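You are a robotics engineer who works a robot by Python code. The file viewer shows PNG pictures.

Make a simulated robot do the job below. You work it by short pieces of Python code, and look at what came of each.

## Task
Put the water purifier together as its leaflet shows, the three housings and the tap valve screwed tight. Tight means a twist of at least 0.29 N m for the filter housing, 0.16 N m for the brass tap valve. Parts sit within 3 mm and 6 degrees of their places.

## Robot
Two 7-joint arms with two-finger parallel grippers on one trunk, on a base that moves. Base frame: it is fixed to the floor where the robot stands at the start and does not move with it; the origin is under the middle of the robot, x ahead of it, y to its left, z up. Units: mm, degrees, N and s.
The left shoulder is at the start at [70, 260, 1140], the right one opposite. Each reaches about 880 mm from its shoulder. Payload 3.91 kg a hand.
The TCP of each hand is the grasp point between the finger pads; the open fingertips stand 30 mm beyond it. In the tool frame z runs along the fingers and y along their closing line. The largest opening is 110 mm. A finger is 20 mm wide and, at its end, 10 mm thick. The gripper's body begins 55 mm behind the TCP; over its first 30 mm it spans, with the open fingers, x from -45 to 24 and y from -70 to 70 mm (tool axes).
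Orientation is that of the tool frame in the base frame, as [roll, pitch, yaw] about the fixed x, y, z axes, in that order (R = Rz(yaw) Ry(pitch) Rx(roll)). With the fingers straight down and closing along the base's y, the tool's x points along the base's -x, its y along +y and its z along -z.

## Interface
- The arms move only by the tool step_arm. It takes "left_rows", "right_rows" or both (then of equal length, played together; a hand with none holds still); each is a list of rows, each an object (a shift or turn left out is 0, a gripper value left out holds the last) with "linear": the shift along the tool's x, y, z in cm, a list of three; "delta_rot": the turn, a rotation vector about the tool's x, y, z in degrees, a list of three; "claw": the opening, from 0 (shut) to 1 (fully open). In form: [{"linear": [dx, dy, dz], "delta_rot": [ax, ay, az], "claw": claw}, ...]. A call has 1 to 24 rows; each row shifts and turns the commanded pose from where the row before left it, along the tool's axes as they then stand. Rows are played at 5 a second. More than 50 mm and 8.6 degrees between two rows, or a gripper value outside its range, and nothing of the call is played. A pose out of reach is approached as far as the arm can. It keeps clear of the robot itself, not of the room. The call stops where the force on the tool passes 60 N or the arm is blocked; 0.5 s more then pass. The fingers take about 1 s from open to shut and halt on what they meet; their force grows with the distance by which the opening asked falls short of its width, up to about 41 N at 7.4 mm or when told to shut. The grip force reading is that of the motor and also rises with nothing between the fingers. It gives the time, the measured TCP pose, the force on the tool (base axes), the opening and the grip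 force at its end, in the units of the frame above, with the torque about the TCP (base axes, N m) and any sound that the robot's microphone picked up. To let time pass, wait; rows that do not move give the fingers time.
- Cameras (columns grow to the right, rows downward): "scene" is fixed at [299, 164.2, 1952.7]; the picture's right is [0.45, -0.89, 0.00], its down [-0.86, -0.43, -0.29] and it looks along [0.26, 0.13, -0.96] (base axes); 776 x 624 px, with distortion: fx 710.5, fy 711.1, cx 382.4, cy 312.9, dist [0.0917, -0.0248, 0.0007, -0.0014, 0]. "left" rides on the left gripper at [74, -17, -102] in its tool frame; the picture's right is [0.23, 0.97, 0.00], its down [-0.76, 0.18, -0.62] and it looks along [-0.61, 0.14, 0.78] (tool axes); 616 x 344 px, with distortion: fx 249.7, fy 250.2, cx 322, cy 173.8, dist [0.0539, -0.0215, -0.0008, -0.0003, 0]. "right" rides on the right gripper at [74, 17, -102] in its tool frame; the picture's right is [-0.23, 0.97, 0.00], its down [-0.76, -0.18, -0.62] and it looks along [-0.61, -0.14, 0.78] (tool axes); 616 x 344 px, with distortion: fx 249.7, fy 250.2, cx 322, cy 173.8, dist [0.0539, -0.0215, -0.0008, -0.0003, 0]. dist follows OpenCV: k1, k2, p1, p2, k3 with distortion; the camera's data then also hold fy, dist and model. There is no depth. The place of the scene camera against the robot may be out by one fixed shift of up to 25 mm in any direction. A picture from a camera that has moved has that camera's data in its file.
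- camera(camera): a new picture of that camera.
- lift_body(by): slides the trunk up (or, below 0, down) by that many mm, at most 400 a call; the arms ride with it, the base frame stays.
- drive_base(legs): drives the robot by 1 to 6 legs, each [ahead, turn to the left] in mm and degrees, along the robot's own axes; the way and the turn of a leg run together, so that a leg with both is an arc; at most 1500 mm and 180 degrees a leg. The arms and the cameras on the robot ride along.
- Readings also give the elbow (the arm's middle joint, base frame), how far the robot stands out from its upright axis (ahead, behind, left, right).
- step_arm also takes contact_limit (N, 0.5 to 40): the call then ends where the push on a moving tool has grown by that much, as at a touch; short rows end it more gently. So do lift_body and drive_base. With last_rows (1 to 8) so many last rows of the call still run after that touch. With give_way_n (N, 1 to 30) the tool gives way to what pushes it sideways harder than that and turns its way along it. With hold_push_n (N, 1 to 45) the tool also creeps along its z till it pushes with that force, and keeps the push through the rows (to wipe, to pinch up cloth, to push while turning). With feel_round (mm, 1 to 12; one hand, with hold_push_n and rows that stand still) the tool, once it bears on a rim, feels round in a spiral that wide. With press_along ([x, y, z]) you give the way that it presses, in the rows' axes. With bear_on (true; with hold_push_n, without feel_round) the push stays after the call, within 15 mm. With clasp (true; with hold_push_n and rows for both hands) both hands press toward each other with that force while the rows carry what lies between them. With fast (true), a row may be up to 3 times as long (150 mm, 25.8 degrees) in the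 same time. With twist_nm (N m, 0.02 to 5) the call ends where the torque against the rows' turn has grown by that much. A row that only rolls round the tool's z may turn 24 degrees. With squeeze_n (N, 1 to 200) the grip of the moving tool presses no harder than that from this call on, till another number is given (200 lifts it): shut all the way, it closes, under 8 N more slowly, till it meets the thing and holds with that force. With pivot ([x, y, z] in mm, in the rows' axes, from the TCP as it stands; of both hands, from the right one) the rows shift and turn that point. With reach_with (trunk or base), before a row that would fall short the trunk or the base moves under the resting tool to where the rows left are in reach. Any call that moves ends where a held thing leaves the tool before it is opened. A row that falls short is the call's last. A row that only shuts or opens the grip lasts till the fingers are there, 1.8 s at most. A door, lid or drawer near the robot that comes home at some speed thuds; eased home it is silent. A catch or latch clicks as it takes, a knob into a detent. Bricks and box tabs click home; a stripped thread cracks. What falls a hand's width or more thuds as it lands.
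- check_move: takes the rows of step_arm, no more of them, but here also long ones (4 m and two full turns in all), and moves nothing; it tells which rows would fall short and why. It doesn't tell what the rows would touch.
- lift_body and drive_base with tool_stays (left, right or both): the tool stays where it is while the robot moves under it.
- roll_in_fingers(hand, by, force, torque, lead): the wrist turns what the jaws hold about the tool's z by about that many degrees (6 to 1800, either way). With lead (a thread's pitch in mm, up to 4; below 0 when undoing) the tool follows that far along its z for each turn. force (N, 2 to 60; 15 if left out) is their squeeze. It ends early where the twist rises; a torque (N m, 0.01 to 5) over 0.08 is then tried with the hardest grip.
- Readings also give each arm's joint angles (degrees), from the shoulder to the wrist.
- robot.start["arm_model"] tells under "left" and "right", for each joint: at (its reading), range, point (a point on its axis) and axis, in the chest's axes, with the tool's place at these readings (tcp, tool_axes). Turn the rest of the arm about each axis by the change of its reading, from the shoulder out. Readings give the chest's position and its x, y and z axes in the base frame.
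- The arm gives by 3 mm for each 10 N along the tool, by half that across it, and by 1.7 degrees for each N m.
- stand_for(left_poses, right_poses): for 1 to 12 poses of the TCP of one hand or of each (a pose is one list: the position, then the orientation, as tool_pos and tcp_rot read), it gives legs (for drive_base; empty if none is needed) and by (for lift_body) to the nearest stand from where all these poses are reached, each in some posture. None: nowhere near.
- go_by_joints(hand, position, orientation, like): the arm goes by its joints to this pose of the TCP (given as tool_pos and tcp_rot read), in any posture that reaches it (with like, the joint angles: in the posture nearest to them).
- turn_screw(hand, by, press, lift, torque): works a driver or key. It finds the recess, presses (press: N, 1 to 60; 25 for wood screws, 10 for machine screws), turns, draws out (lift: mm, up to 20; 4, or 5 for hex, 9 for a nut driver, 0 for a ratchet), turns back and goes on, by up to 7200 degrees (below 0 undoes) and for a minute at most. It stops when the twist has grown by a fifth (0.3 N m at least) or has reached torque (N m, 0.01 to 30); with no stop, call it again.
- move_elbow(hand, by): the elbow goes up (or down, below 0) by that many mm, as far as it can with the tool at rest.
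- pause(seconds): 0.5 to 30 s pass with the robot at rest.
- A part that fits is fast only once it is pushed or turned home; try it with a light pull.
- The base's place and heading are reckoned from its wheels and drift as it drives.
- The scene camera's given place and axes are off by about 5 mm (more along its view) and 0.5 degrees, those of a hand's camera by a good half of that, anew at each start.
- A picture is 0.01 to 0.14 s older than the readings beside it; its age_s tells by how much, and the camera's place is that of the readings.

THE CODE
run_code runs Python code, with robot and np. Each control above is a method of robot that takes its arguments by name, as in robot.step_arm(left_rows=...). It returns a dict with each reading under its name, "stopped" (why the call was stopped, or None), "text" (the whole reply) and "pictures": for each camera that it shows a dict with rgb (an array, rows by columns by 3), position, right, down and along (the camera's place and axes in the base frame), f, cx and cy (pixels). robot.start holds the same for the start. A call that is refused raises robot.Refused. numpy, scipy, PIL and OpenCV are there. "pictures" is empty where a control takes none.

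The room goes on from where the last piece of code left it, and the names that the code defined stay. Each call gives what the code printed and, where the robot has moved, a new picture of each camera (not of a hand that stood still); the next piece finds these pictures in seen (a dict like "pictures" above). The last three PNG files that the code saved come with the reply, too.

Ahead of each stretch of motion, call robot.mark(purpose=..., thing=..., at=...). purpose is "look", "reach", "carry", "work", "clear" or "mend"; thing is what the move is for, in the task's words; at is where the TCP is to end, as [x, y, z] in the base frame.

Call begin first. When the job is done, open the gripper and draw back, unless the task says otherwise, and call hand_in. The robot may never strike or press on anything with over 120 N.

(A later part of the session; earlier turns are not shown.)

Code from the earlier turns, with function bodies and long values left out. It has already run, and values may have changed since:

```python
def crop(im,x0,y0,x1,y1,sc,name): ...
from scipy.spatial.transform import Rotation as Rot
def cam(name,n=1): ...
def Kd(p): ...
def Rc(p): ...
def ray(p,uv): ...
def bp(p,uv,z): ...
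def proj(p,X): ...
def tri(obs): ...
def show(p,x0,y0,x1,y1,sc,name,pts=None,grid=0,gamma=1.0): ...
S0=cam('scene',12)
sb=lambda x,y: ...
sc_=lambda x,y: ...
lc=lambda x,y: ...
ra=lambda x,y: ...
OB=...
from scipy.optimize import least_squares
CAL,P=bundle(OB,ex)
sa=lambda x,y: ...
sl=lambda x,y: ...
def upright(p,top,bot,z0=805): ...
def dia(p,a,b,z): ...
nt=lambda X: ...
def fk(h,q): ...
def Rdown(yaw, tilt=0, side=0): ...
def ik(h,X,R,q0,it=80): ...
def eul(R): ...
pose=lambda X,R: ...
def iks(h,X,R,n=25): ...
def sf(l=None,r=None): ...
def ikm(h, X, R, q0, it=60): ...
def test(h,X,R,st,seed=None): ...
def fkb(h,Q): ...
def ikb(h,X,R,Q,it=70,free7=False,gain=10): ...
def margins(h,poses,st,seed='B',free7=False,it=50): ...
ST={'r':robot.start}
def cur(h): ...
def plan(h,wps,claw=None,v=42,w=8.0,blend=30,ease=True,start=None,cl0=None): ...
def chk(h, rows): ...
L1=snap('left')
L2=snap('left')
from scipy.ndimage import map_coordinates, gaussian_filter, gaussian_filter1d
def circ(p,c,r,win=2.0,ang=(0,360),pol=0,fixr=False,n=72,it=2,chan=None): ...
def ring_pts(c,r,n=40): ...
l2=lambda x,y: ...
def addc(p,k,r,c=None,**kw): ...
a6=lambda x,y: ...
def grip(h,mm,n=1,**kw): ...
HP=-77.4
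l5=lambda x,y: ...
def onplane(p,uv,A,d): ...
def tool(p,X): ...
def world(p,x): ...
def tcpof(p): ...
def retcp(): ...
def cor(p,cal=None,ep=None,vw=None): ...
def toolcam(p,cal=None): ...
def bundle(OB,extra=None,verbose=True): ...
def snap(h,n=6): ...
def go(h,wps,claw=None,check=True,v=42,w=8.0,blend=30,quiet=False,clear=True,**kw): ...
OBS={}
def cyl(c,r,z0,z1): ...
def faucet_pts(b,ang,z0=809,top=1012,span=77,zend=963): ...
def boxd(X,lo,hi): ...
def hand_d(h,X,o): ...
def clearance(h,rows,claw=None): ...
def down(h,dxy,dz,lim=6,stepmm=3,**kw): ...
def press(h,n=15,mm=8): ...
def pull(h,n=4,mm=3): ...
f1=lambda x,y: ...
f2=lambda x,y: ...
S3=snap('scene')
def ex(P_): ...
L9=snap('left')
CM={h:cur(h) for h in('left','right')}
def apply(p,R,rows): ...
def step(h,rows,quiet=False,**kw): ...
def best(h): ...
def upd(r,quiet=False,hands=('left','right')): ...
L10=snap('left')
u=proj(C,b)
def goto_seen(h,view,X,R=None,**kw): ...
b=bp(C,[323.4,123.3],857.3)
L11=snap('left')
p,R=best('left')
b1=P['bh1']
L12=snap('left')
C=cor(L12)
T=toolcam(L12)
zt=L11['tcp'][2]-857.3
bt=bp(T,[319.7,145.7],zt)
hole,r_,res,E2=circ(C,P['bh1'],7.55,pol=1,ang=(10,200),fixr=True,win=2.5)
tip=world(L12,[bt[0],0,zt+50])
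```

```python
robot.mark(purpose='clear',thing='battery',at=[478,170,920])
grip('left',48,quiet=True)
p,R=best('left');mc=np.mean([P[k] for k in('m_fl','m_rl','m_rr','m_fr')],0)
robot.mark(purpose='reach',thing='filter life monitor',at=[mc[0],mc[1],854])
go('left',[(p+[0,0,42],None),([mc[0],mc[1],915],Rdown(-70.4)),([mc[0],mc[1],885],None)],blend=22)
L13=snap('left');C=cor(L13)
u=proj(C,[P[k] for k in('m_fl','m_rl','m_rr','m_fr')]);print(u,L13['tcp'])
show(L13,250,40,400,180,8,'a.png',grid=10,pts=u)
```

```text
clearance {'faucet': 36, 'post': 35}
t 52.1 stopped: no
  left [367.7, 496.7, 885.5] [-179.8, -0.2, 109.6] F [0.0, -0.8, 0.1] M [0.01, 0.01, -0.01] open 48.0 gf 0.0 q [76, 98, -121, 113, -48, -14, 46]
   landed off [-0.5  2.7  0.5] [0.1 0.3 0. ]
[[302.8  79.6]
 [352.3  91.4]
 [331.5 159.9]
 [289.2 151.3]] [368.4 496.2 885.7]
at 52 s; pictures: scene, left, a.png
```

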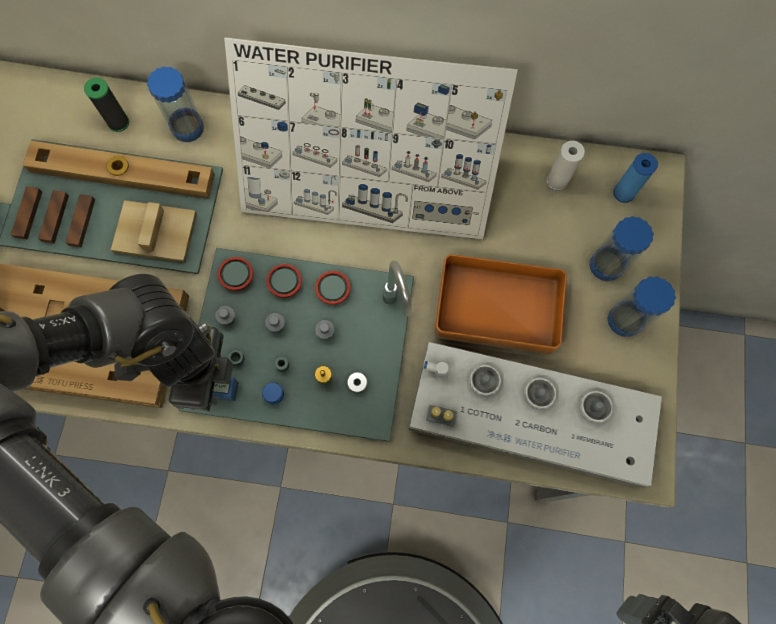

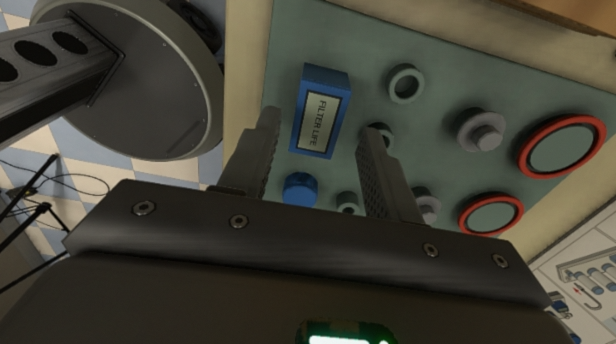

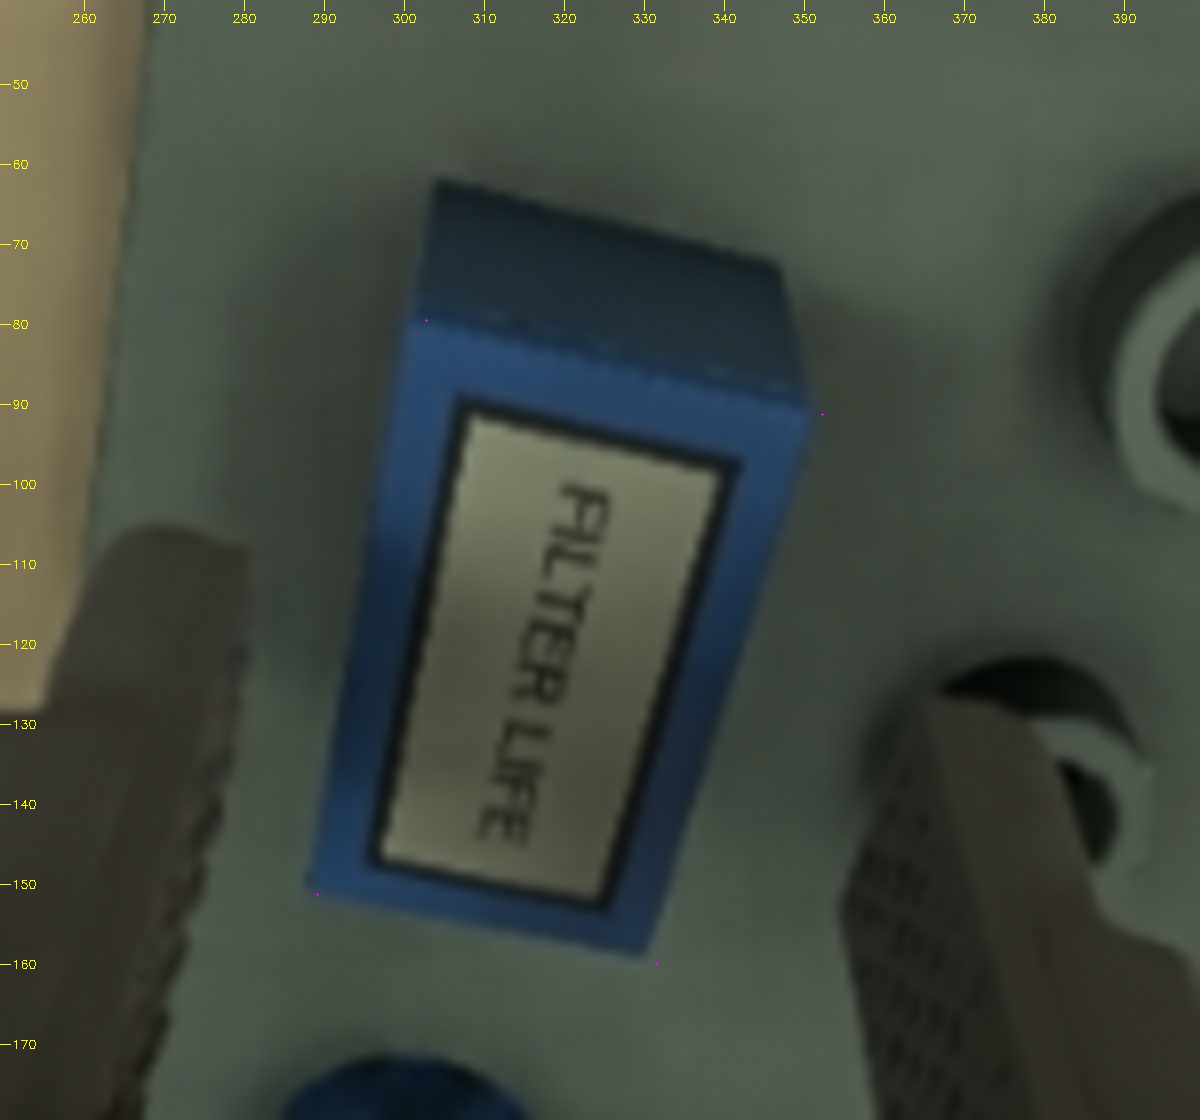

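```python
g=lambda x,y,x0=250,y0=40,sc=8:np.array([x0+(x+.5)/sc-.5,y0+(y+.5)/sc-.5])
cs=np.array([bp(C,g(*u),842) for u in[(410,316),(812,410),(646,957),(305,884)]]);mc=cs.mean(0);e=cs[2]+cs[3]-cs[0]-cs[1];ya=np.degrees(np.arctan2(e[1],e[0]))
print(cs,mc,ya,np.linalg.norm(e)/2,np.linalg.norm(cs[0]-cs[1]))
for u,c in[((435,178),cs[0]),((779,262),cs[1])]: print([(z,(bp(C,g(*u),z)-c)[:2].round(1).tolist()) for z in(805,807,809,811)])
goto_seen('left',L13,[mc[0],mc[1],856],Rdown(ya),v=25)
grip('left',0,squeeze_n=25)
L14=snap('left');print(L14['tcp'])
assert 27<ST['r']['left_opening']<32
p,R=best('left');hc=(P['bh1']+P['bh2'])/2
robot.mark(purpose='carry',thing='filter life monitor',at=[hc[0],hc[1],888])
go('left',[(p+[0,0,80],None),([hc[0],hc[1],948],Rdown(HP)),([hc[0],hc[1],924],None)],blend=20)
L15=snap('left');print(L15['tcp'])
show(L15,230,20,490,200,6,'a.png',grid=10)
```

```text
[[344.5 512.5 842. ]
 [373.  522.8 842. ]
 [390.2 475.1 842. ]
 [360.7 465.4 842. ]] [367.1 494.  842. ] -70.5854603627621 50.23513929182985 30.246580643278133
[(805, [-0.1, -0.5]), (807, [-0.3, 0.0]), (809, [-0.4, 0.5]), (811, [-0.6, 1.0])]
[(805, [0.5, -0.2]), (807, [0.0, 0.2]), (809, [-0.4, 0.5]), (811, [-0.9, 0.9])]
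clearance {'post': 27}
t 53.2 stopped: no
  left [368.7, 493.9, 855.0] [-179.7, -0.2, 109.6] F [0.5, 0.5, 0.2] M [0.01, 0.01, 0.0] open 48.0 gf 0.0 q [73, 94, -125, 110, -39, -15, 46]
   landed off [ 2.   1.3 -0.4] [0.1 0.3 0.2]
t 54.4 stopped: no
  left [368.7, 493.4, 854.6] [179.8, -0.1, 109.6] F [0.8, -0.7, -0.2] M [-0.07, -0.03, 0.02] open 30.0 gf 23.1 q [73, 94, -125, 110, -39, -16, 46]
[368.3 493.2 854.8]
clearance {'post': 27}
t 57.4 stopped: no
  left [479.3, 157.9, 920.5] [179.9, 0.1, 102.5] F [-0.1, -0.2, 0.7] M [-0.02, 0.0, -0.02] open 29.9 gf 22.7 q [82, 45, -110, 119, -70, -17, 102]
   landed off [ 0.3 -1.8 -3.5] [-0.1 -0.1 -0.1]
[479.2 158.2 920.3]
at 57 s; pictures: scene, left, a.png
```

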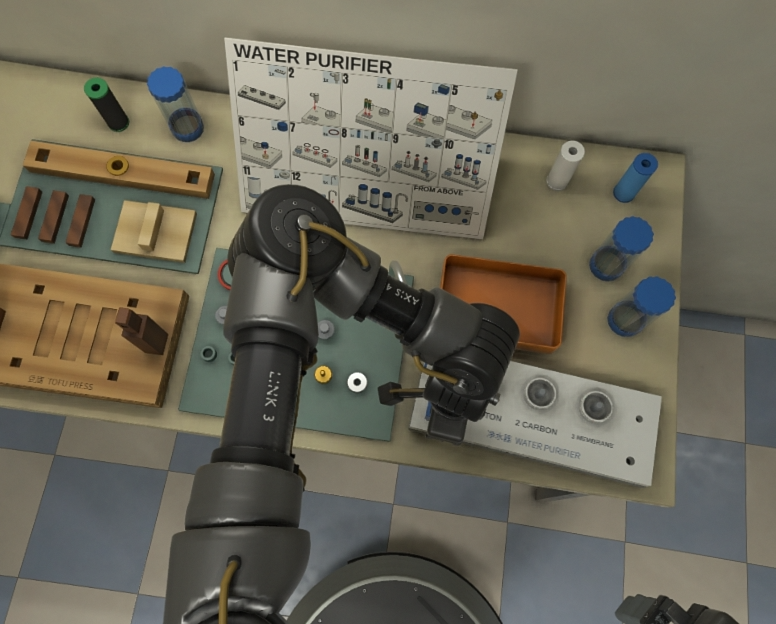

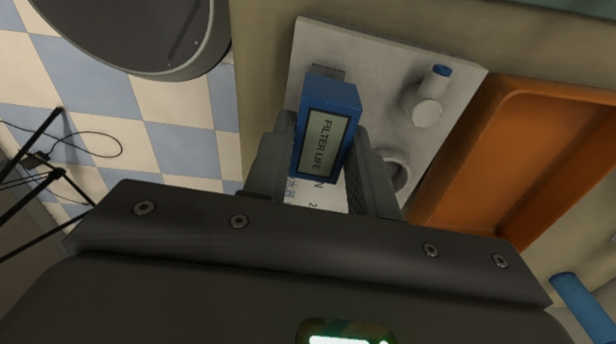

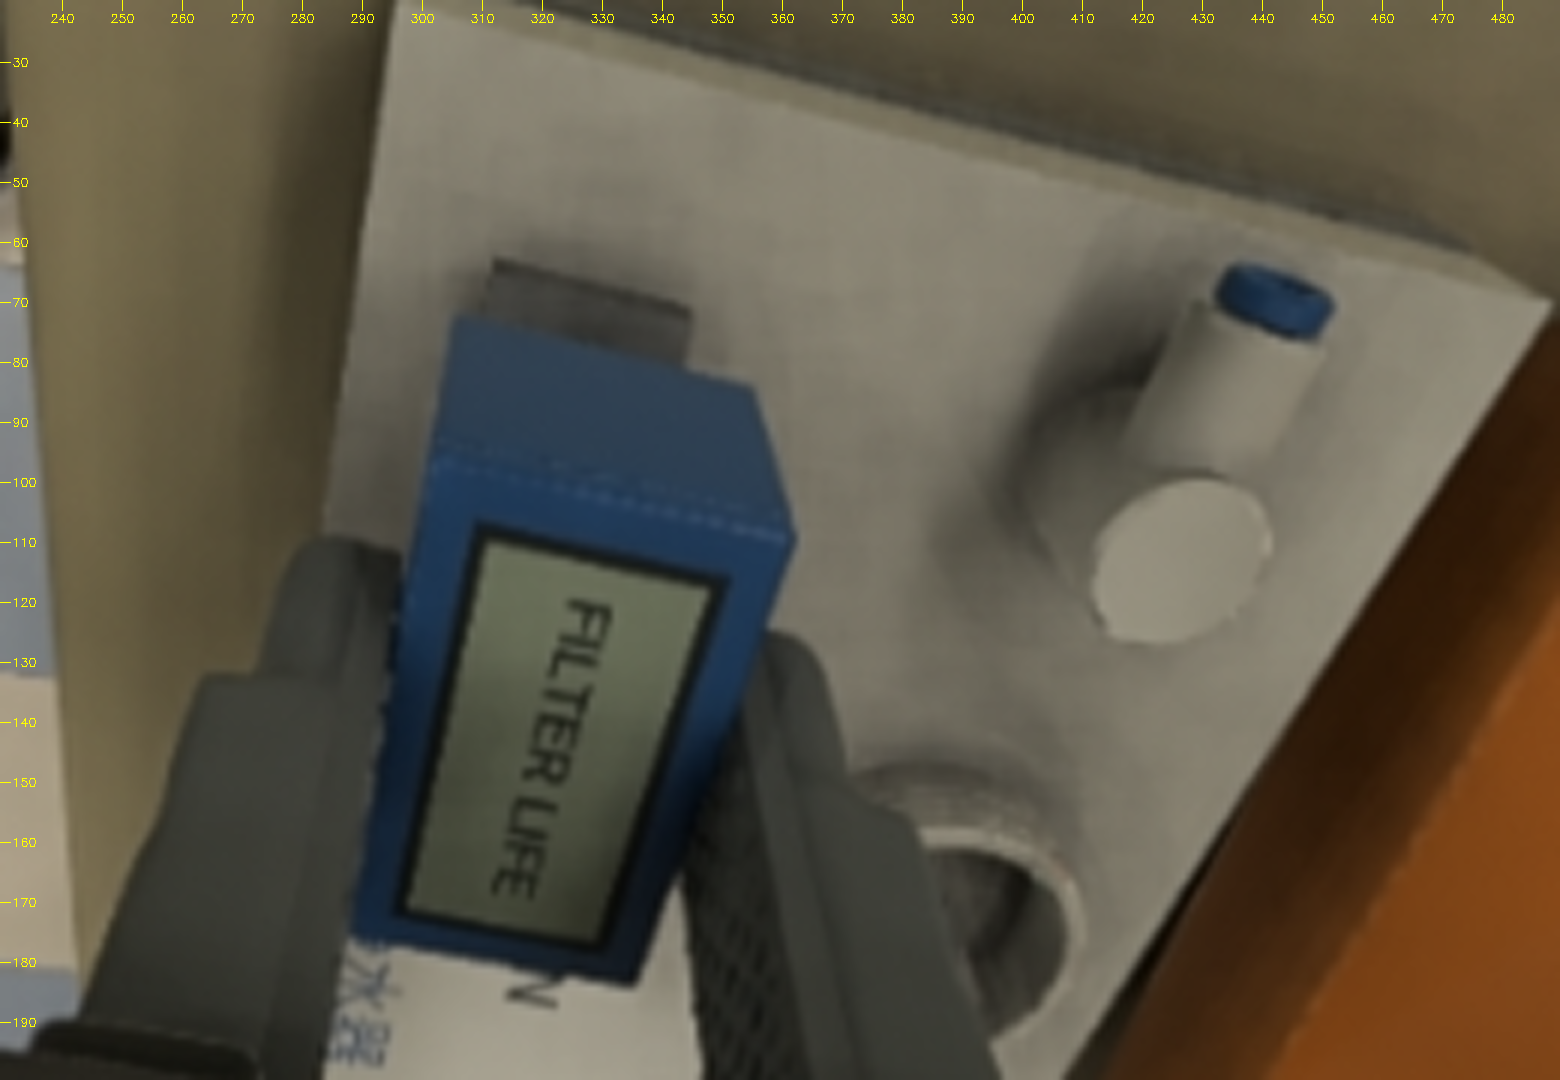

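```python
C=cor(L15);T=toolcam(L15);zt=L14['tcp'][2]-842
g6=lambda u:g(*u,230,20,6)
top=np.array([bp(T,g6(u),zt) for u in[(431,460),(797,538),(637,987),(351,932)]]);bot=np.array([bp(T,g6(u),zt+35) for u in[(455,313),(752,388)]])
print(top,top.mean(0),bot)
h15=np.array([bp(C,g6(u),838.6) for u in[(494,259),(692,309)]])
C9=cor(L9);h9=np.array([bp(C9,g(*u,260,40,8),838.6) for u in[(401,60),(678,132)]])
hc9=np.array([477.3+481.4,169.4+150.9,2*845.9])/2
print(h15,h9,h15-h9,np.linalg.norm(h9[0]-h9[1]),np.linalg.norm((h9.mean(0)-hc9)[:2]))
hc=hc9+(h15-h9).mean(0);mb=world(L15,[top.mean(0)[0],top.mean(0)[1],zt+35]);print(hc,mb,hc-mb)
e=world(L15,(top[2]+top[3])/2)-world(L15,(top[0]+top[1])/2);print('monitor heading',np.degrees(np.arctan2(e[1],e[0])))
e=bp(C,g6((1553,300)),838.6)-bp(C,[296.3,16.5],838.6);e2=bp(C,g6((324,520)),838.6)-bp(C,g6((397,0)),838.6);print(np.degrees(np.arctan2(e[1],e[0]))-90,np.degrees(np.arctan2(e2[1],e2[0])))
```

```text
[[ 25.9 -15.   12.9]
 [ 26.2  15.4  12.9]
 [-23.8  15.3  12.9]
 [-23.3 -14.4  12.9]] [ 1.2  0.3 12.9] [[ 26.5 -15.   47.9]
 [ 26.2  15.2  47.9]]
[[463.1 178.2 838.6]
 [486.4 183.3 838.6]] [[463.2 178.6 838.6]
 [486.5 183.8 838.6]] [[-0.2 -0.5  0. ]
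 [-0.1 -0.5  0. ]] 23.89619432077652 21.543012948976802
[479.2 159.6 845.9] [479.3 159.4 872.5] [ -0.1   0.2 -26.6]
monitor heading -77.16000242738309
-78.11324888724305 -77.67506913482057
at 57 s; pictures: none, as the robot has not moved
```

```python
robot.mark(purpose='work',thing='filter life monitor',at=[479.2,158.3,886])
r=down('left',np.zeros(2),40,lim=7)
```

```text
t 60.5 stopped: stopped in row 13 (left hand): the force on the tool changed by as much as was asked; the commanded pose now lies on the row's line, as far along as the tool got
  left [477.9, 158.7, 893.9] [179.9, 0.1, 102.5] F [0.9, 0.7, 1.2] M [0.01, 0.0, -0.03] open 29.9 gf 23.3 q [79, 44, -110, 115, -68, -19, 99]
at 61 s; pictures: scene, left
```

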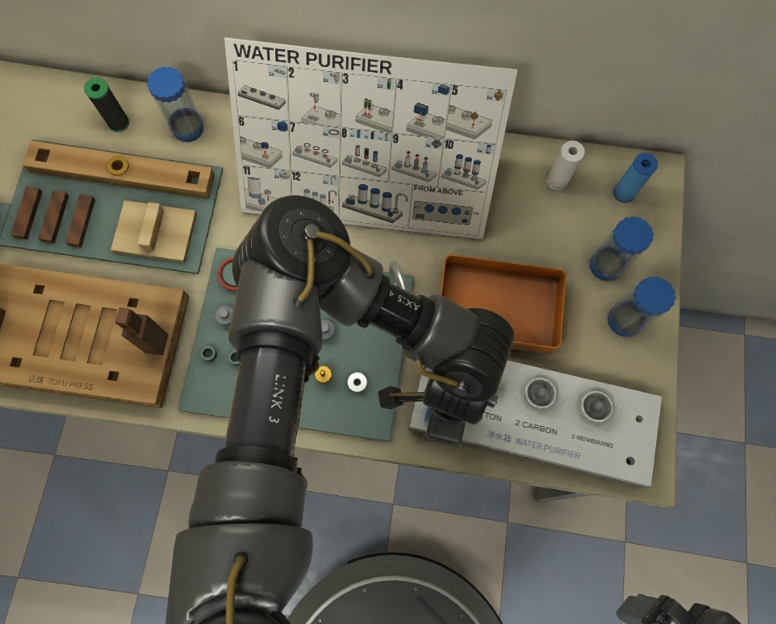

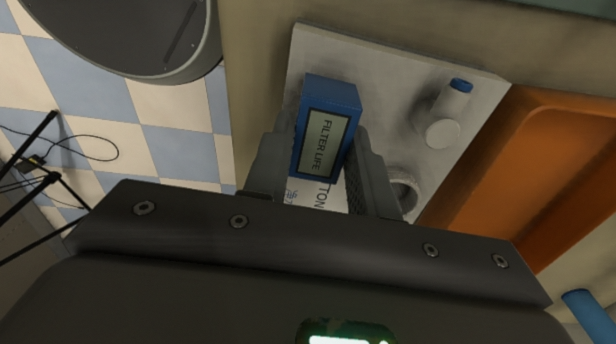

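```python
L16=snap('left');C16=cor(L16);C15=cor(L15)
def line(p,A,B,win=2.5,n=40):
    """fit a straight level edge near A-B; returns a point on it and its direction"""
    A=np.array(A,float);B=np.array(B,float);d=(B-A)/np.linalg.norm(B-A);nn=np.array([-d[1],d[0],0]);im=p['rgb'].astype(float)
    base=A+(B-A)*np.linspace(0,1,n)[:,None];rs=np.arange(-win-1,win+1,.1)
    uv=proj(p,(base[:,None]+nn*rs[None,:,None]).reshape(-1,3))
    pr=np.stack([map_coordinates(im[...,j],[uv[:,1],uv[:,0]],order=3,mode='nearest').reshape(n,-1) for j in range(3)],-1)
    m=np.linalg.norm(gaussian_filter1d(pr,3,axis=1,order=1),axis=2);m[:,:10]=0;m[:,-10:]=0
    o=rs[m.argmax(1)];t=np.linspace(-.5,.5,n);x=least_squares(lambda x:x[0]+x[1]*t-o,[np.median(o),0],loss='cauchy',f_scale=.2).x
    return x[0],np.degrees(x[1]/np.linalg.norm(B-A))
ux=np.array([np.cos(np.radians(12.5)),np.sin(np.radians(12.5)),0]);uy=np.array([-ux[1],ux[0],0])
fl=np.array([*P['c_fl'][:2],838.6])
for nm,p in[('L9',L9),('L12',L12),('L15',L15),('L16',L16)]:
    Cx=cor(p);c,r_,res,E=circ(Cx,[542.4,189,868.3],10,win=2.5,ang=(170,400),fixr=False)
    print(nm,p['tcp'],'elbow',c,round(r_,2),'front',np.round(line(Cx,fl-uy*5,fl-uy*45),2).tolist(),'left',np.round(line(Cx,fl+ux*5,fl+ux*120,win=2),2).tolist())
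print(world(L16,[1.2,.3,47.9]))
show(L16,260,20,490,200,6,'a.png',grid=10)
```

```text
L9 [484.8 150.5 918.5] elbow [542.3 190.4 868.3] 9.83 front [0.54, -0.15] left [1.9, 0.0]
L12 [476.8 167.4 921.1] elbow [541.8 188.7 868.3] 9.35 front [-0.88, 0.0] left [0.0, 0.0]
L15 [479.1 158.2 920.3] elbow [542.2 188.7 868.3] 8.97 front [0.19, -0.25] left [0.06, -0.0]
L16 [478.4 158.4 894.3] elbow [542.9 189.3 868.3] 9.38 front [0.0, -0.0] left [0.34, -0.11]
[478.5 159.6 846.4]
at 61 s; pictures: a.png
```

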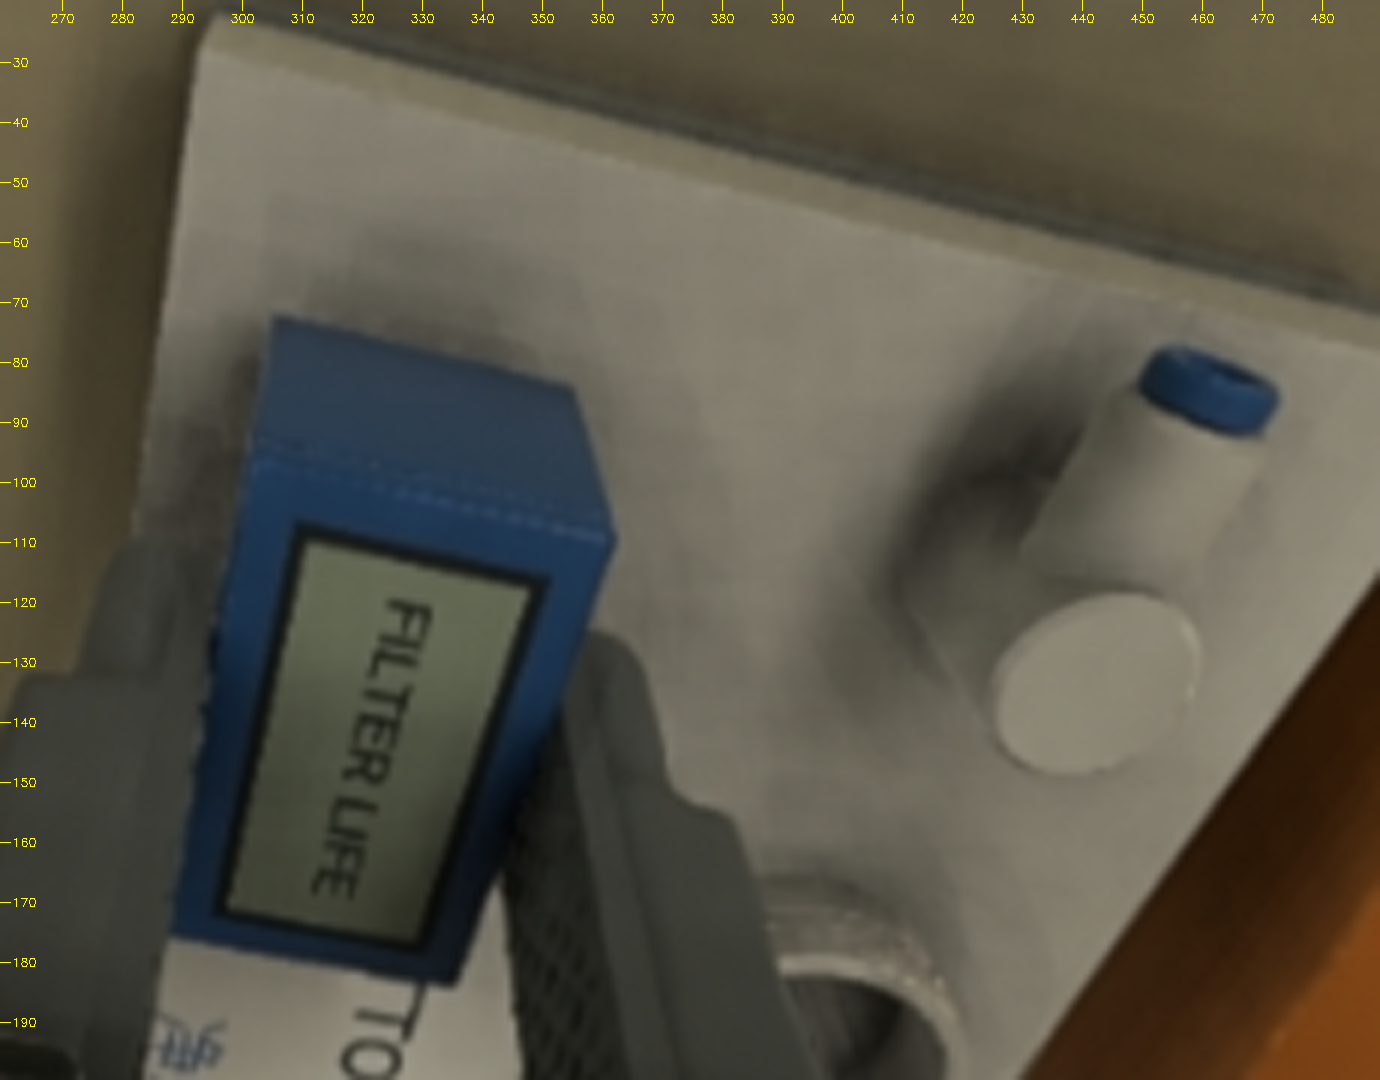

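```python
r=step('left',[{}]*3,hold_push_n=14,feel_round=3)
```

```text
t 64.0 stopped: stopped in row 3 (left hand): it sank and bears again, or is held from two sides; the commanded pose is now the measured one
  left [478.7, 158.1, 886.7] [-179.8, -0.3, 102.5] F [0.2, -0.5, 0.3] M [-0.05, 0.01, 0.0] open 29.9 gf 22.6 q [78, 44, -110, 114, -67, -19, 97]
  > the left tool went since the first touch: [1.3, 0.4, -6.8]
  > heard: snap
at 64 s; pictures: scene, left
```

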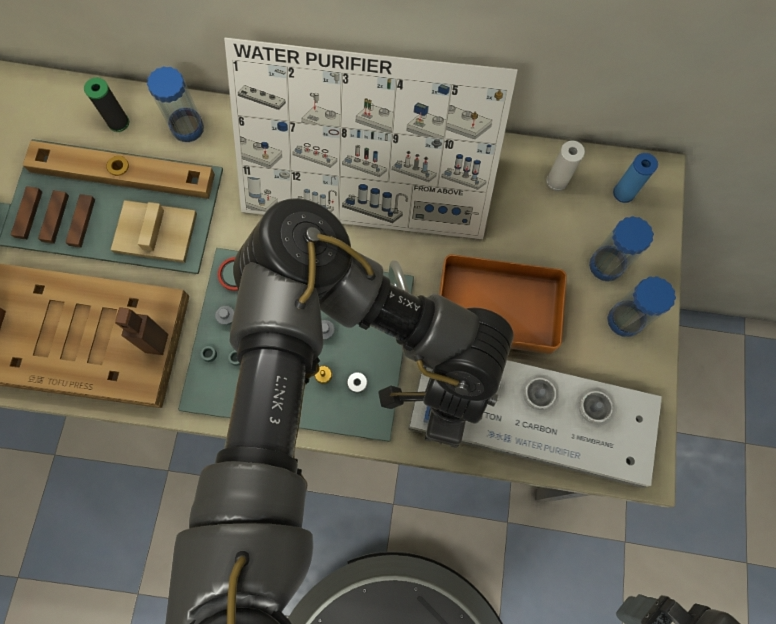

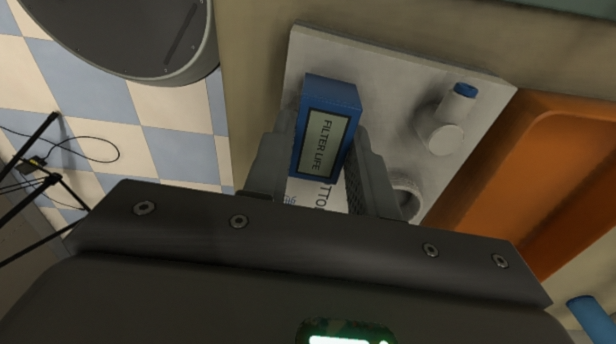

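```python
r=pull('left',3,3)
assert r['stopped'] and 'pop' not in r['text']
robot.mark(purpose='clear',thing='filter life monitor',at=[479,158,920])
grip('left',46,quiet=True)
p,R=best('left');v=P['valvetop']
robot.mark(purpose='reach',thing='brass tap valve',at=[v[0],v[1],852])
go('left',[(p+[0,0,35],None),([450,300,918],Rdown(-72)),([v[0],v[1],915],Rdown(-72)),([v[0],v[1],888],None)],blend=20)
L17=snap('left');C=cor(L17)
u=proj(C,v);print(u,L17['tcp'])
show(L17,250,40,400,180,8,'a.png',grid=10,pts=u)
```

```text
t 65.1 stopped: stopped in row 3 (left hand): the force on the tool changed by as much as was asked; the commanded pose now lies on the row's line, as far along as the tool got
  left [478.7, 158.2, 886.7] [-179.8, -0.3, 102.5] F [-0.8, -0.9, 0.3] M [0.0, -0.05, 0.04] open 29.9 gf 23.5 q [78, 44, -110, 114, -67, -19, 97]
clearance {'faucet': 23}
t 67.6 stopped: no
  left [460.6, 355.4, 886.3] [-179.9, 0.0, 107.7] F [0.3, -0.5, -0.2] M [0.03, -0.03, 0.03] open 46.2 gf 0.0 q [77, 75, -113, 115, -58, -17, 71]
   landed off [ 3.1  0.1 -1.7] [-0.   0.1 -0.3]
[316.3 121.9] [460.5 355.5 887.2]
at 68 s; pictures: scene, left, a.png
```

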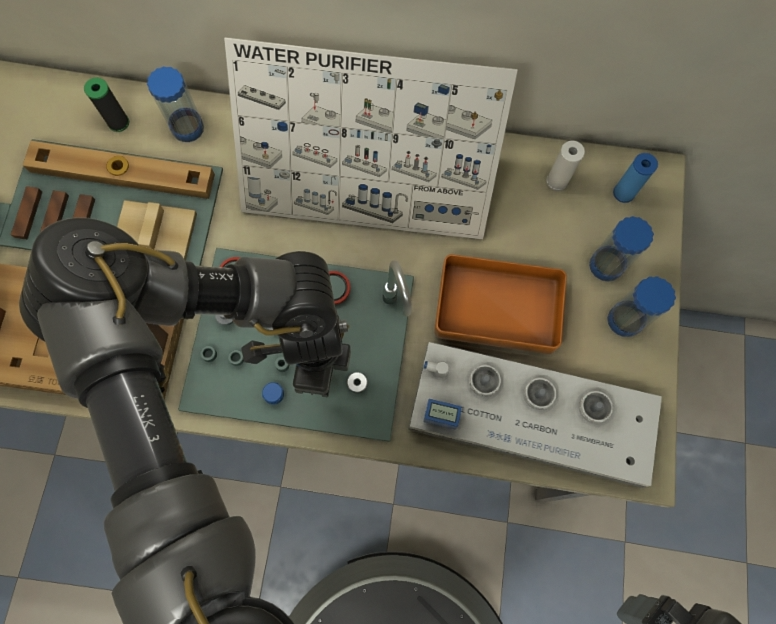

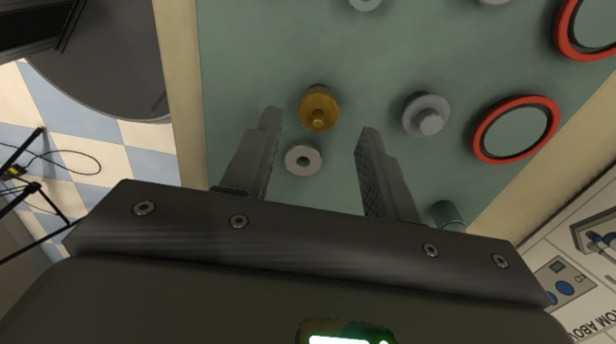

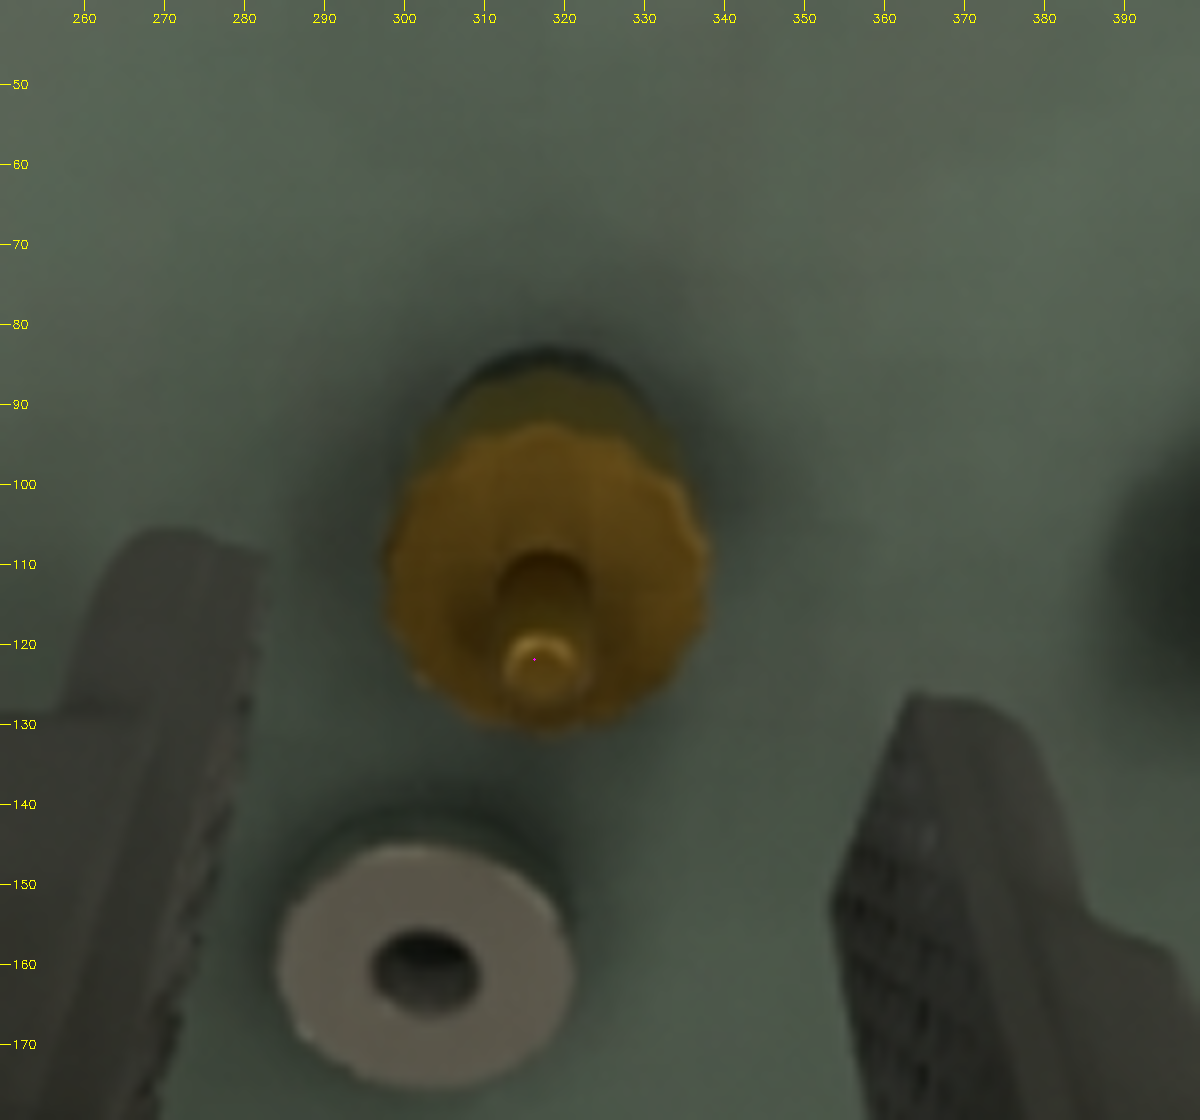

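```python
S4=snap('scene')
show(np.concatenate([S3['rgb'][250:330,370:425],S4['rgb'][250:330,370:425]],1),0,0,110,80,9,'a.png')
OB['valvetop'].append((L17,g(541,668)));addc(L17,'washer',5.9,pol=1);addc(L17,'ring3',29.6,chan=[1,-1,0],pol=-1,win=3)
for p,uv in[(L17,None),(L2,None),(L1,None),(S0,None)]:
    addc(p,'vdisc',13.6,c=[457.5,355.6,832],ang=(200,420) if p in(L17,L2) else (0,360),win=2.5) if True else None
```

```text
washer [473.3 303.4 816.2] r 5.72 res 0.10 n 72
ring3 [599.3 411.1 818.4] r 29.30 res 0.15 n 72
vdisc [458.4 355.1 832. ] r 13.71 res 0.17 n 44
Traceback (most recent call last):
  File "code53", line 6, in <module>
    addc(p,'vdisc',13.6,c=[457.5,355.6,832],ang=(200,420) if p in(L17,L2) else (0,360),win=2.5) if True else None
                                                             ^^^^^^^^^^^^
ValueError: The truth value of an array with more than one element is ambiguous. Use a.any() or a.all()
at 68 s; pictures: a.png
```

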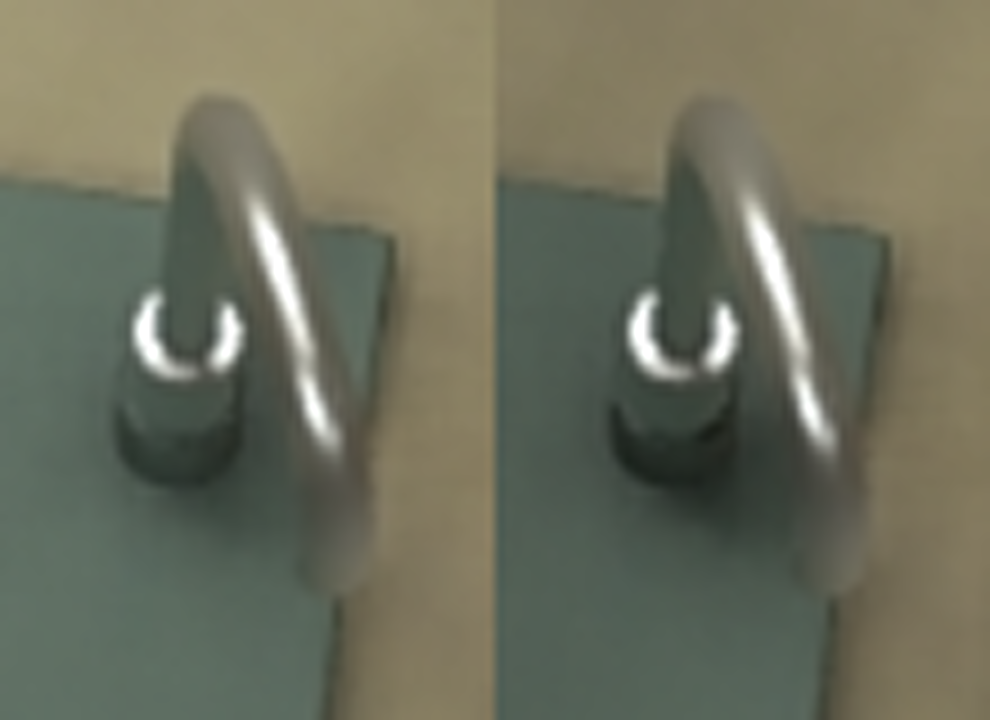

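```python
for p,a in[(L2,(200,400)),(S0,(0,360))]: addc(p,'vdisc',13.6,c=[457.5,355.6,832],ang=a,win=2.5)
bundle(OB,ex,verbose=['valvetop','vdisc','washer','ring3','hole_v','hole_f','col1','col2','col3','knob','hole_e','mat_fr'])
C=cor(L17);vt=bp(C,g(541,668),P['valvetop'][2]);print('stem top',vt)
d=(C['position']-vt)[:2];d/=np.linalg.norm(d)
def zat(C,uv,xy):
    v=ray(C,uv);t=np.dot(np.array(xy)-C['position'][:2],v[:2])/np.dot(v[:2],v[:2]);return C['position'][2]+t*v[2]
print('disc top',zat(C,g(547,424),vt[:2]+d*13.9),'disc bottom',zat(C,g(547,370),vt[:2]+d*13.9),'stem foot',zat(C,g(543,549),vt[:2]+d*4))
for z in(830,832,834): print(circ(C,[vt[0],vt[1],z],13.6)[:3])
```

```text
vdisc [458.4 354.7 832. ] r 13.34 res 0.31 n 40
vdisc [457.9 355.9 832. ] r 12.78 res 0.10 n 72
{'scene': [-14.12, 12.09, 9.72, -0.01, 0.48, 0.53], 'left': [-0.29, 2.07, -0.99, -0.11, -0.04, -0.07], 'right': [-1.15, -0.17, -0.71, -0.37, 0.08, 0.26]} fg [9.46, 0.71, 30.1]
{0: [0.26, 0.57, -0.11]} [[0.13, 0.11, 0.61, -0.01, -0.04, 0.0], [0.5, -0.06, 0.12, -0.0, -0.01, 0.02], [-0.15, -0.05, 0.1, -0.0, 0.0, -0.0], [0.09, 0.82, -0.48, 0.02, -0.01, -0.01]]
washer [472.8 303.4 816.2] [0.1, 0.1, 0.1, 0.1, 0.2, 0.2]
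valvetop [457.6 355.3 847.3] [0.1, 0.8, 0.2, 0.0, 0.3]
ring3 [597.1 411.  819. ] [0.1, 0.5, 0.4, 0.1, 0.1, 0.2]
knob [398.3 415.2 827.2] [0.1, 0.1]
hole_e [542.4 189.3 838.7] [0.1, 0.1, 0.1, 0.1]
col1 [557.3 121.4 855.9] [0.4, 0.6, 0.2, 0.2]
col2 [575.4  37.6 855.8] [0.1, 0.4]
col3 [593.8 -46.5 855.9] [0.1, 0.3]
hole_f [ 609.4 -113.9  838.8] [0.1, 0.5]
hole_v [ 543.7 -123.2  838.8] [0.1, 0.5]
mat_fr [413.4 215.5 806.6] [0.2, 0.4]
vdisc [457.6 355.8 834. ] [0.3, 0.4, 0.1]
stem top [458.3 355.1 847.3]
disc top 832.8778565712082 disc bottom 820.8375309542141 stem foot 834.191262888776
(array([458.9, 354.1, 830. ]), np.float64(13.874445513755536), np.float64(0.17812163536122583))
(array([458.4, 355. , 832. ]), np.float64(13.703899412504226), np.float64(0.1922642982980456))
(array([458. , 355.8, 834. ]), np.float64(13.529214779339048), np.float64(0.18654420657231086))
at 68 s; pictures: none, as the robot has not moved
```

```python
goto_seen('left',L17,[458.3,355.1,853.5],Rdown(-72),v=25)
grip('left',0,squeeze_n=25)
L18=snap('left');print(L18['tcp'])
assert 24<ST['r']['left_opening']<29
OBS['mon']=cyl(hc,27,840,874);OBS['elbow']=cyl(P['hole_e'],10,840,869)
p,R=best('left');hv=P['hole_v']
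robot.mark(purpose='carry',thing='brass tap valve',at=[hv[0],hv[1],885])
go('left',[(p+[0,0,82],None),([460,200,942],Rdown(-75)),([hv[0],hv[1],940],Rdown(HP)),([hv[0],hv[1],908],None)],blend=28)
L19=snap('left');print(L19['tcp'])
show(L19,250,40,400,180,8,'a.png',grid=10)
```

```text
clearance {}
t 68.6 stopped: no
  left [458.3, 355.4, 853.3] [-179.9, 0.0, 107.8] F [-0.3, -1.1, -0.5] M [-0.01, -0.01, -0.02] open 46.2 gf 0.0 q [72, 72, -114, 111, -52, -19, 68]
   landed off [ 1.9  0.4 -0.4] [-0.   0.1 -0.2]
t 70.0 stopped: no
  left [458.5, 355.9, 853.6] [-179.8, 0.2, 108.3] F [-0.4, 0.0, -0.2] M [0.0, 0.03, 0.0] open 27.0 gf 24.0 q [72, 72, -114, 111, -52, -19, 69]
[458.9 355.5 853.9]
clearance {'faucet': 20, 'mon': 37}
t 73.5 stopped: no
  left [547.7, -120.1, 909.1] [-179.9, 0.0, 103.0] F [-0.1, 0.0, -0.3] M [-0.05, 0.01, -0.02] open 27.0 gf 23.8 q [82, 1, -110, 66, -69, 1, 98]
   landed off [4.  3.1 1.1] [-0.   0.1  0.4]
[ 547.1 -120.3  908.9]
at 73 s; pictures: scene, left, a.png
```

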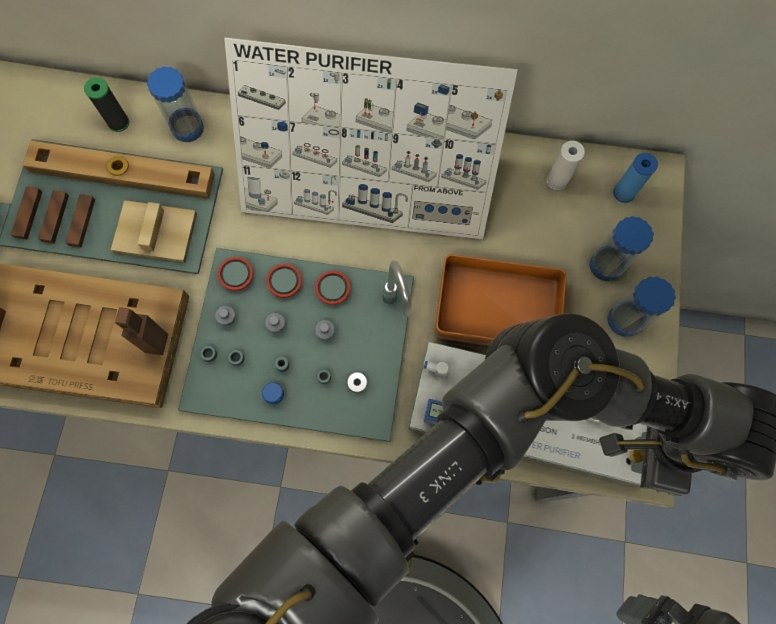

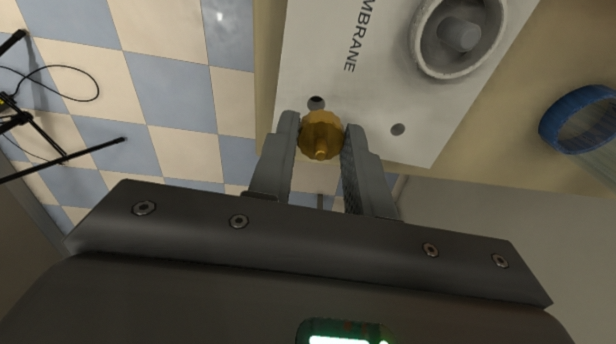

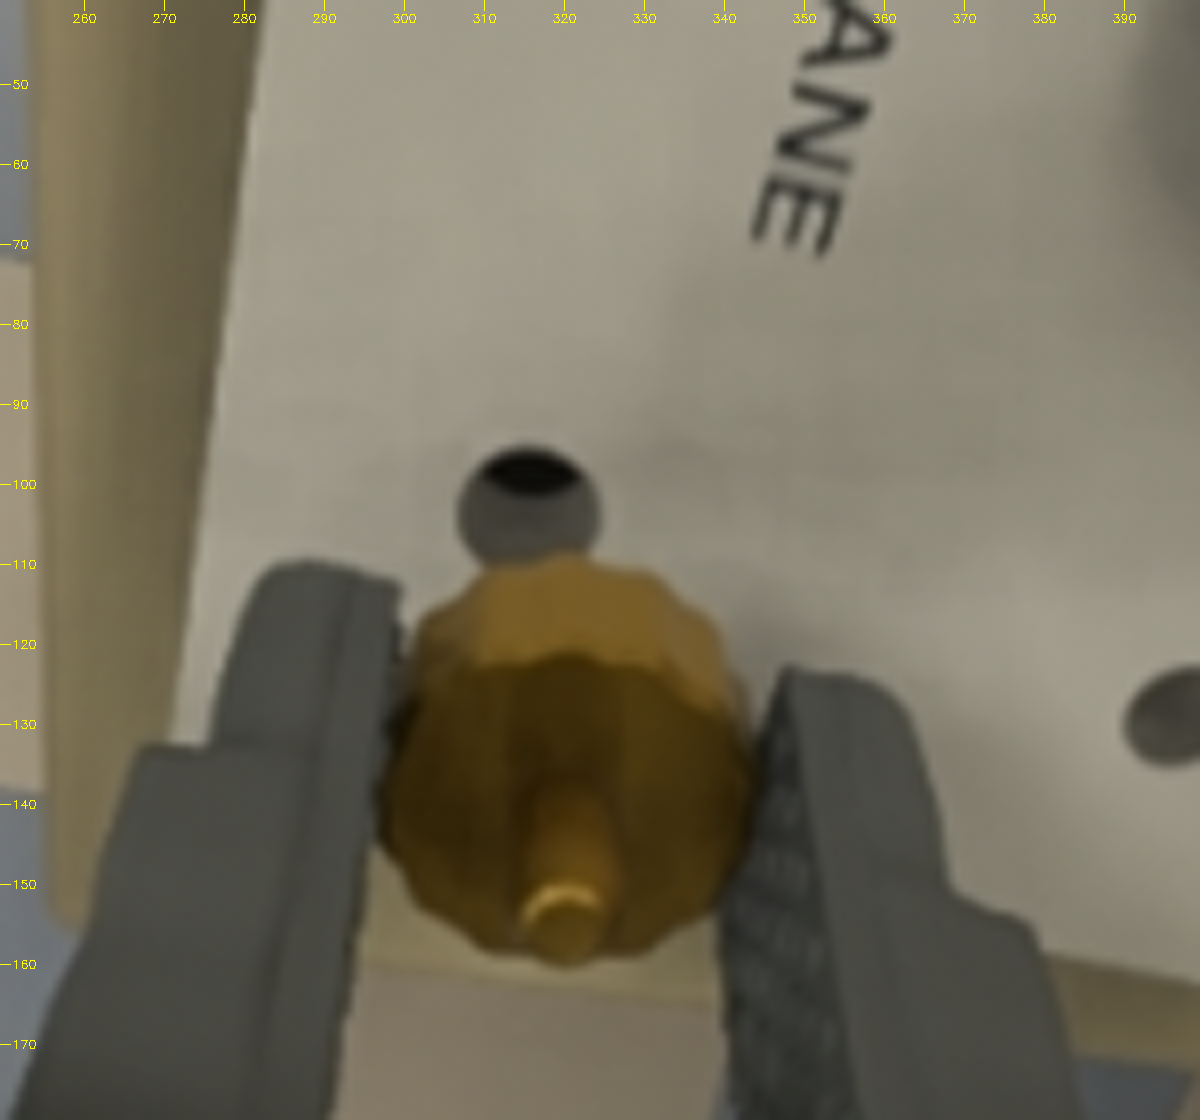

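```python
C=cor(L19);T=toolcam(L19);z0=L18['tcp'][2]
E=[addc(L19,'hole_v',6.7,pol=1,ang=(-20,230),win=3),addc(L19,'hole_f',5.4,pol=1,win=3),addc(L19,'col3',20.5,pol=1,win=3)]
print('stem top',bp(T,g(566,925),z0-847.3))
for z in(832.5,833.5):
    c,r_,res,E_=circ(T,[0,0,z0-z],13.6,ang=[(-50,50),(125,165),(195,235)]);print(c,r_,res)
print('bottom edge',bp(T,g(575,551),z0-820.8),'top edge',bp(T,g(575,652),z0-833.3))
show(L19,280,0,520,180,6,'a.png',pts=np.concatenate(E+[E_]))
```

```text
hole_v [ 543.7 -121.9  838.8] r 6.47 res 0.05 n 48
hole_f [ 609.1 -112.4  838.8] r 5.41 res 0.02 n 72
col3 [594.5 -44.9 855.9] r 20.65 res 0.11 n 58
stem top [-0.8  0.3  6.6]
[-1.5  0.3 21.4] 13.155376026910021 0.17900727322689036
[-1.1  0.1 20.4] 12.983163137954325 0.19361790930658263
bottom edge [13.3 -2.4 33.1] top edge [11.7 -2.  20.6]
at 73 s; pictures: a.png
```

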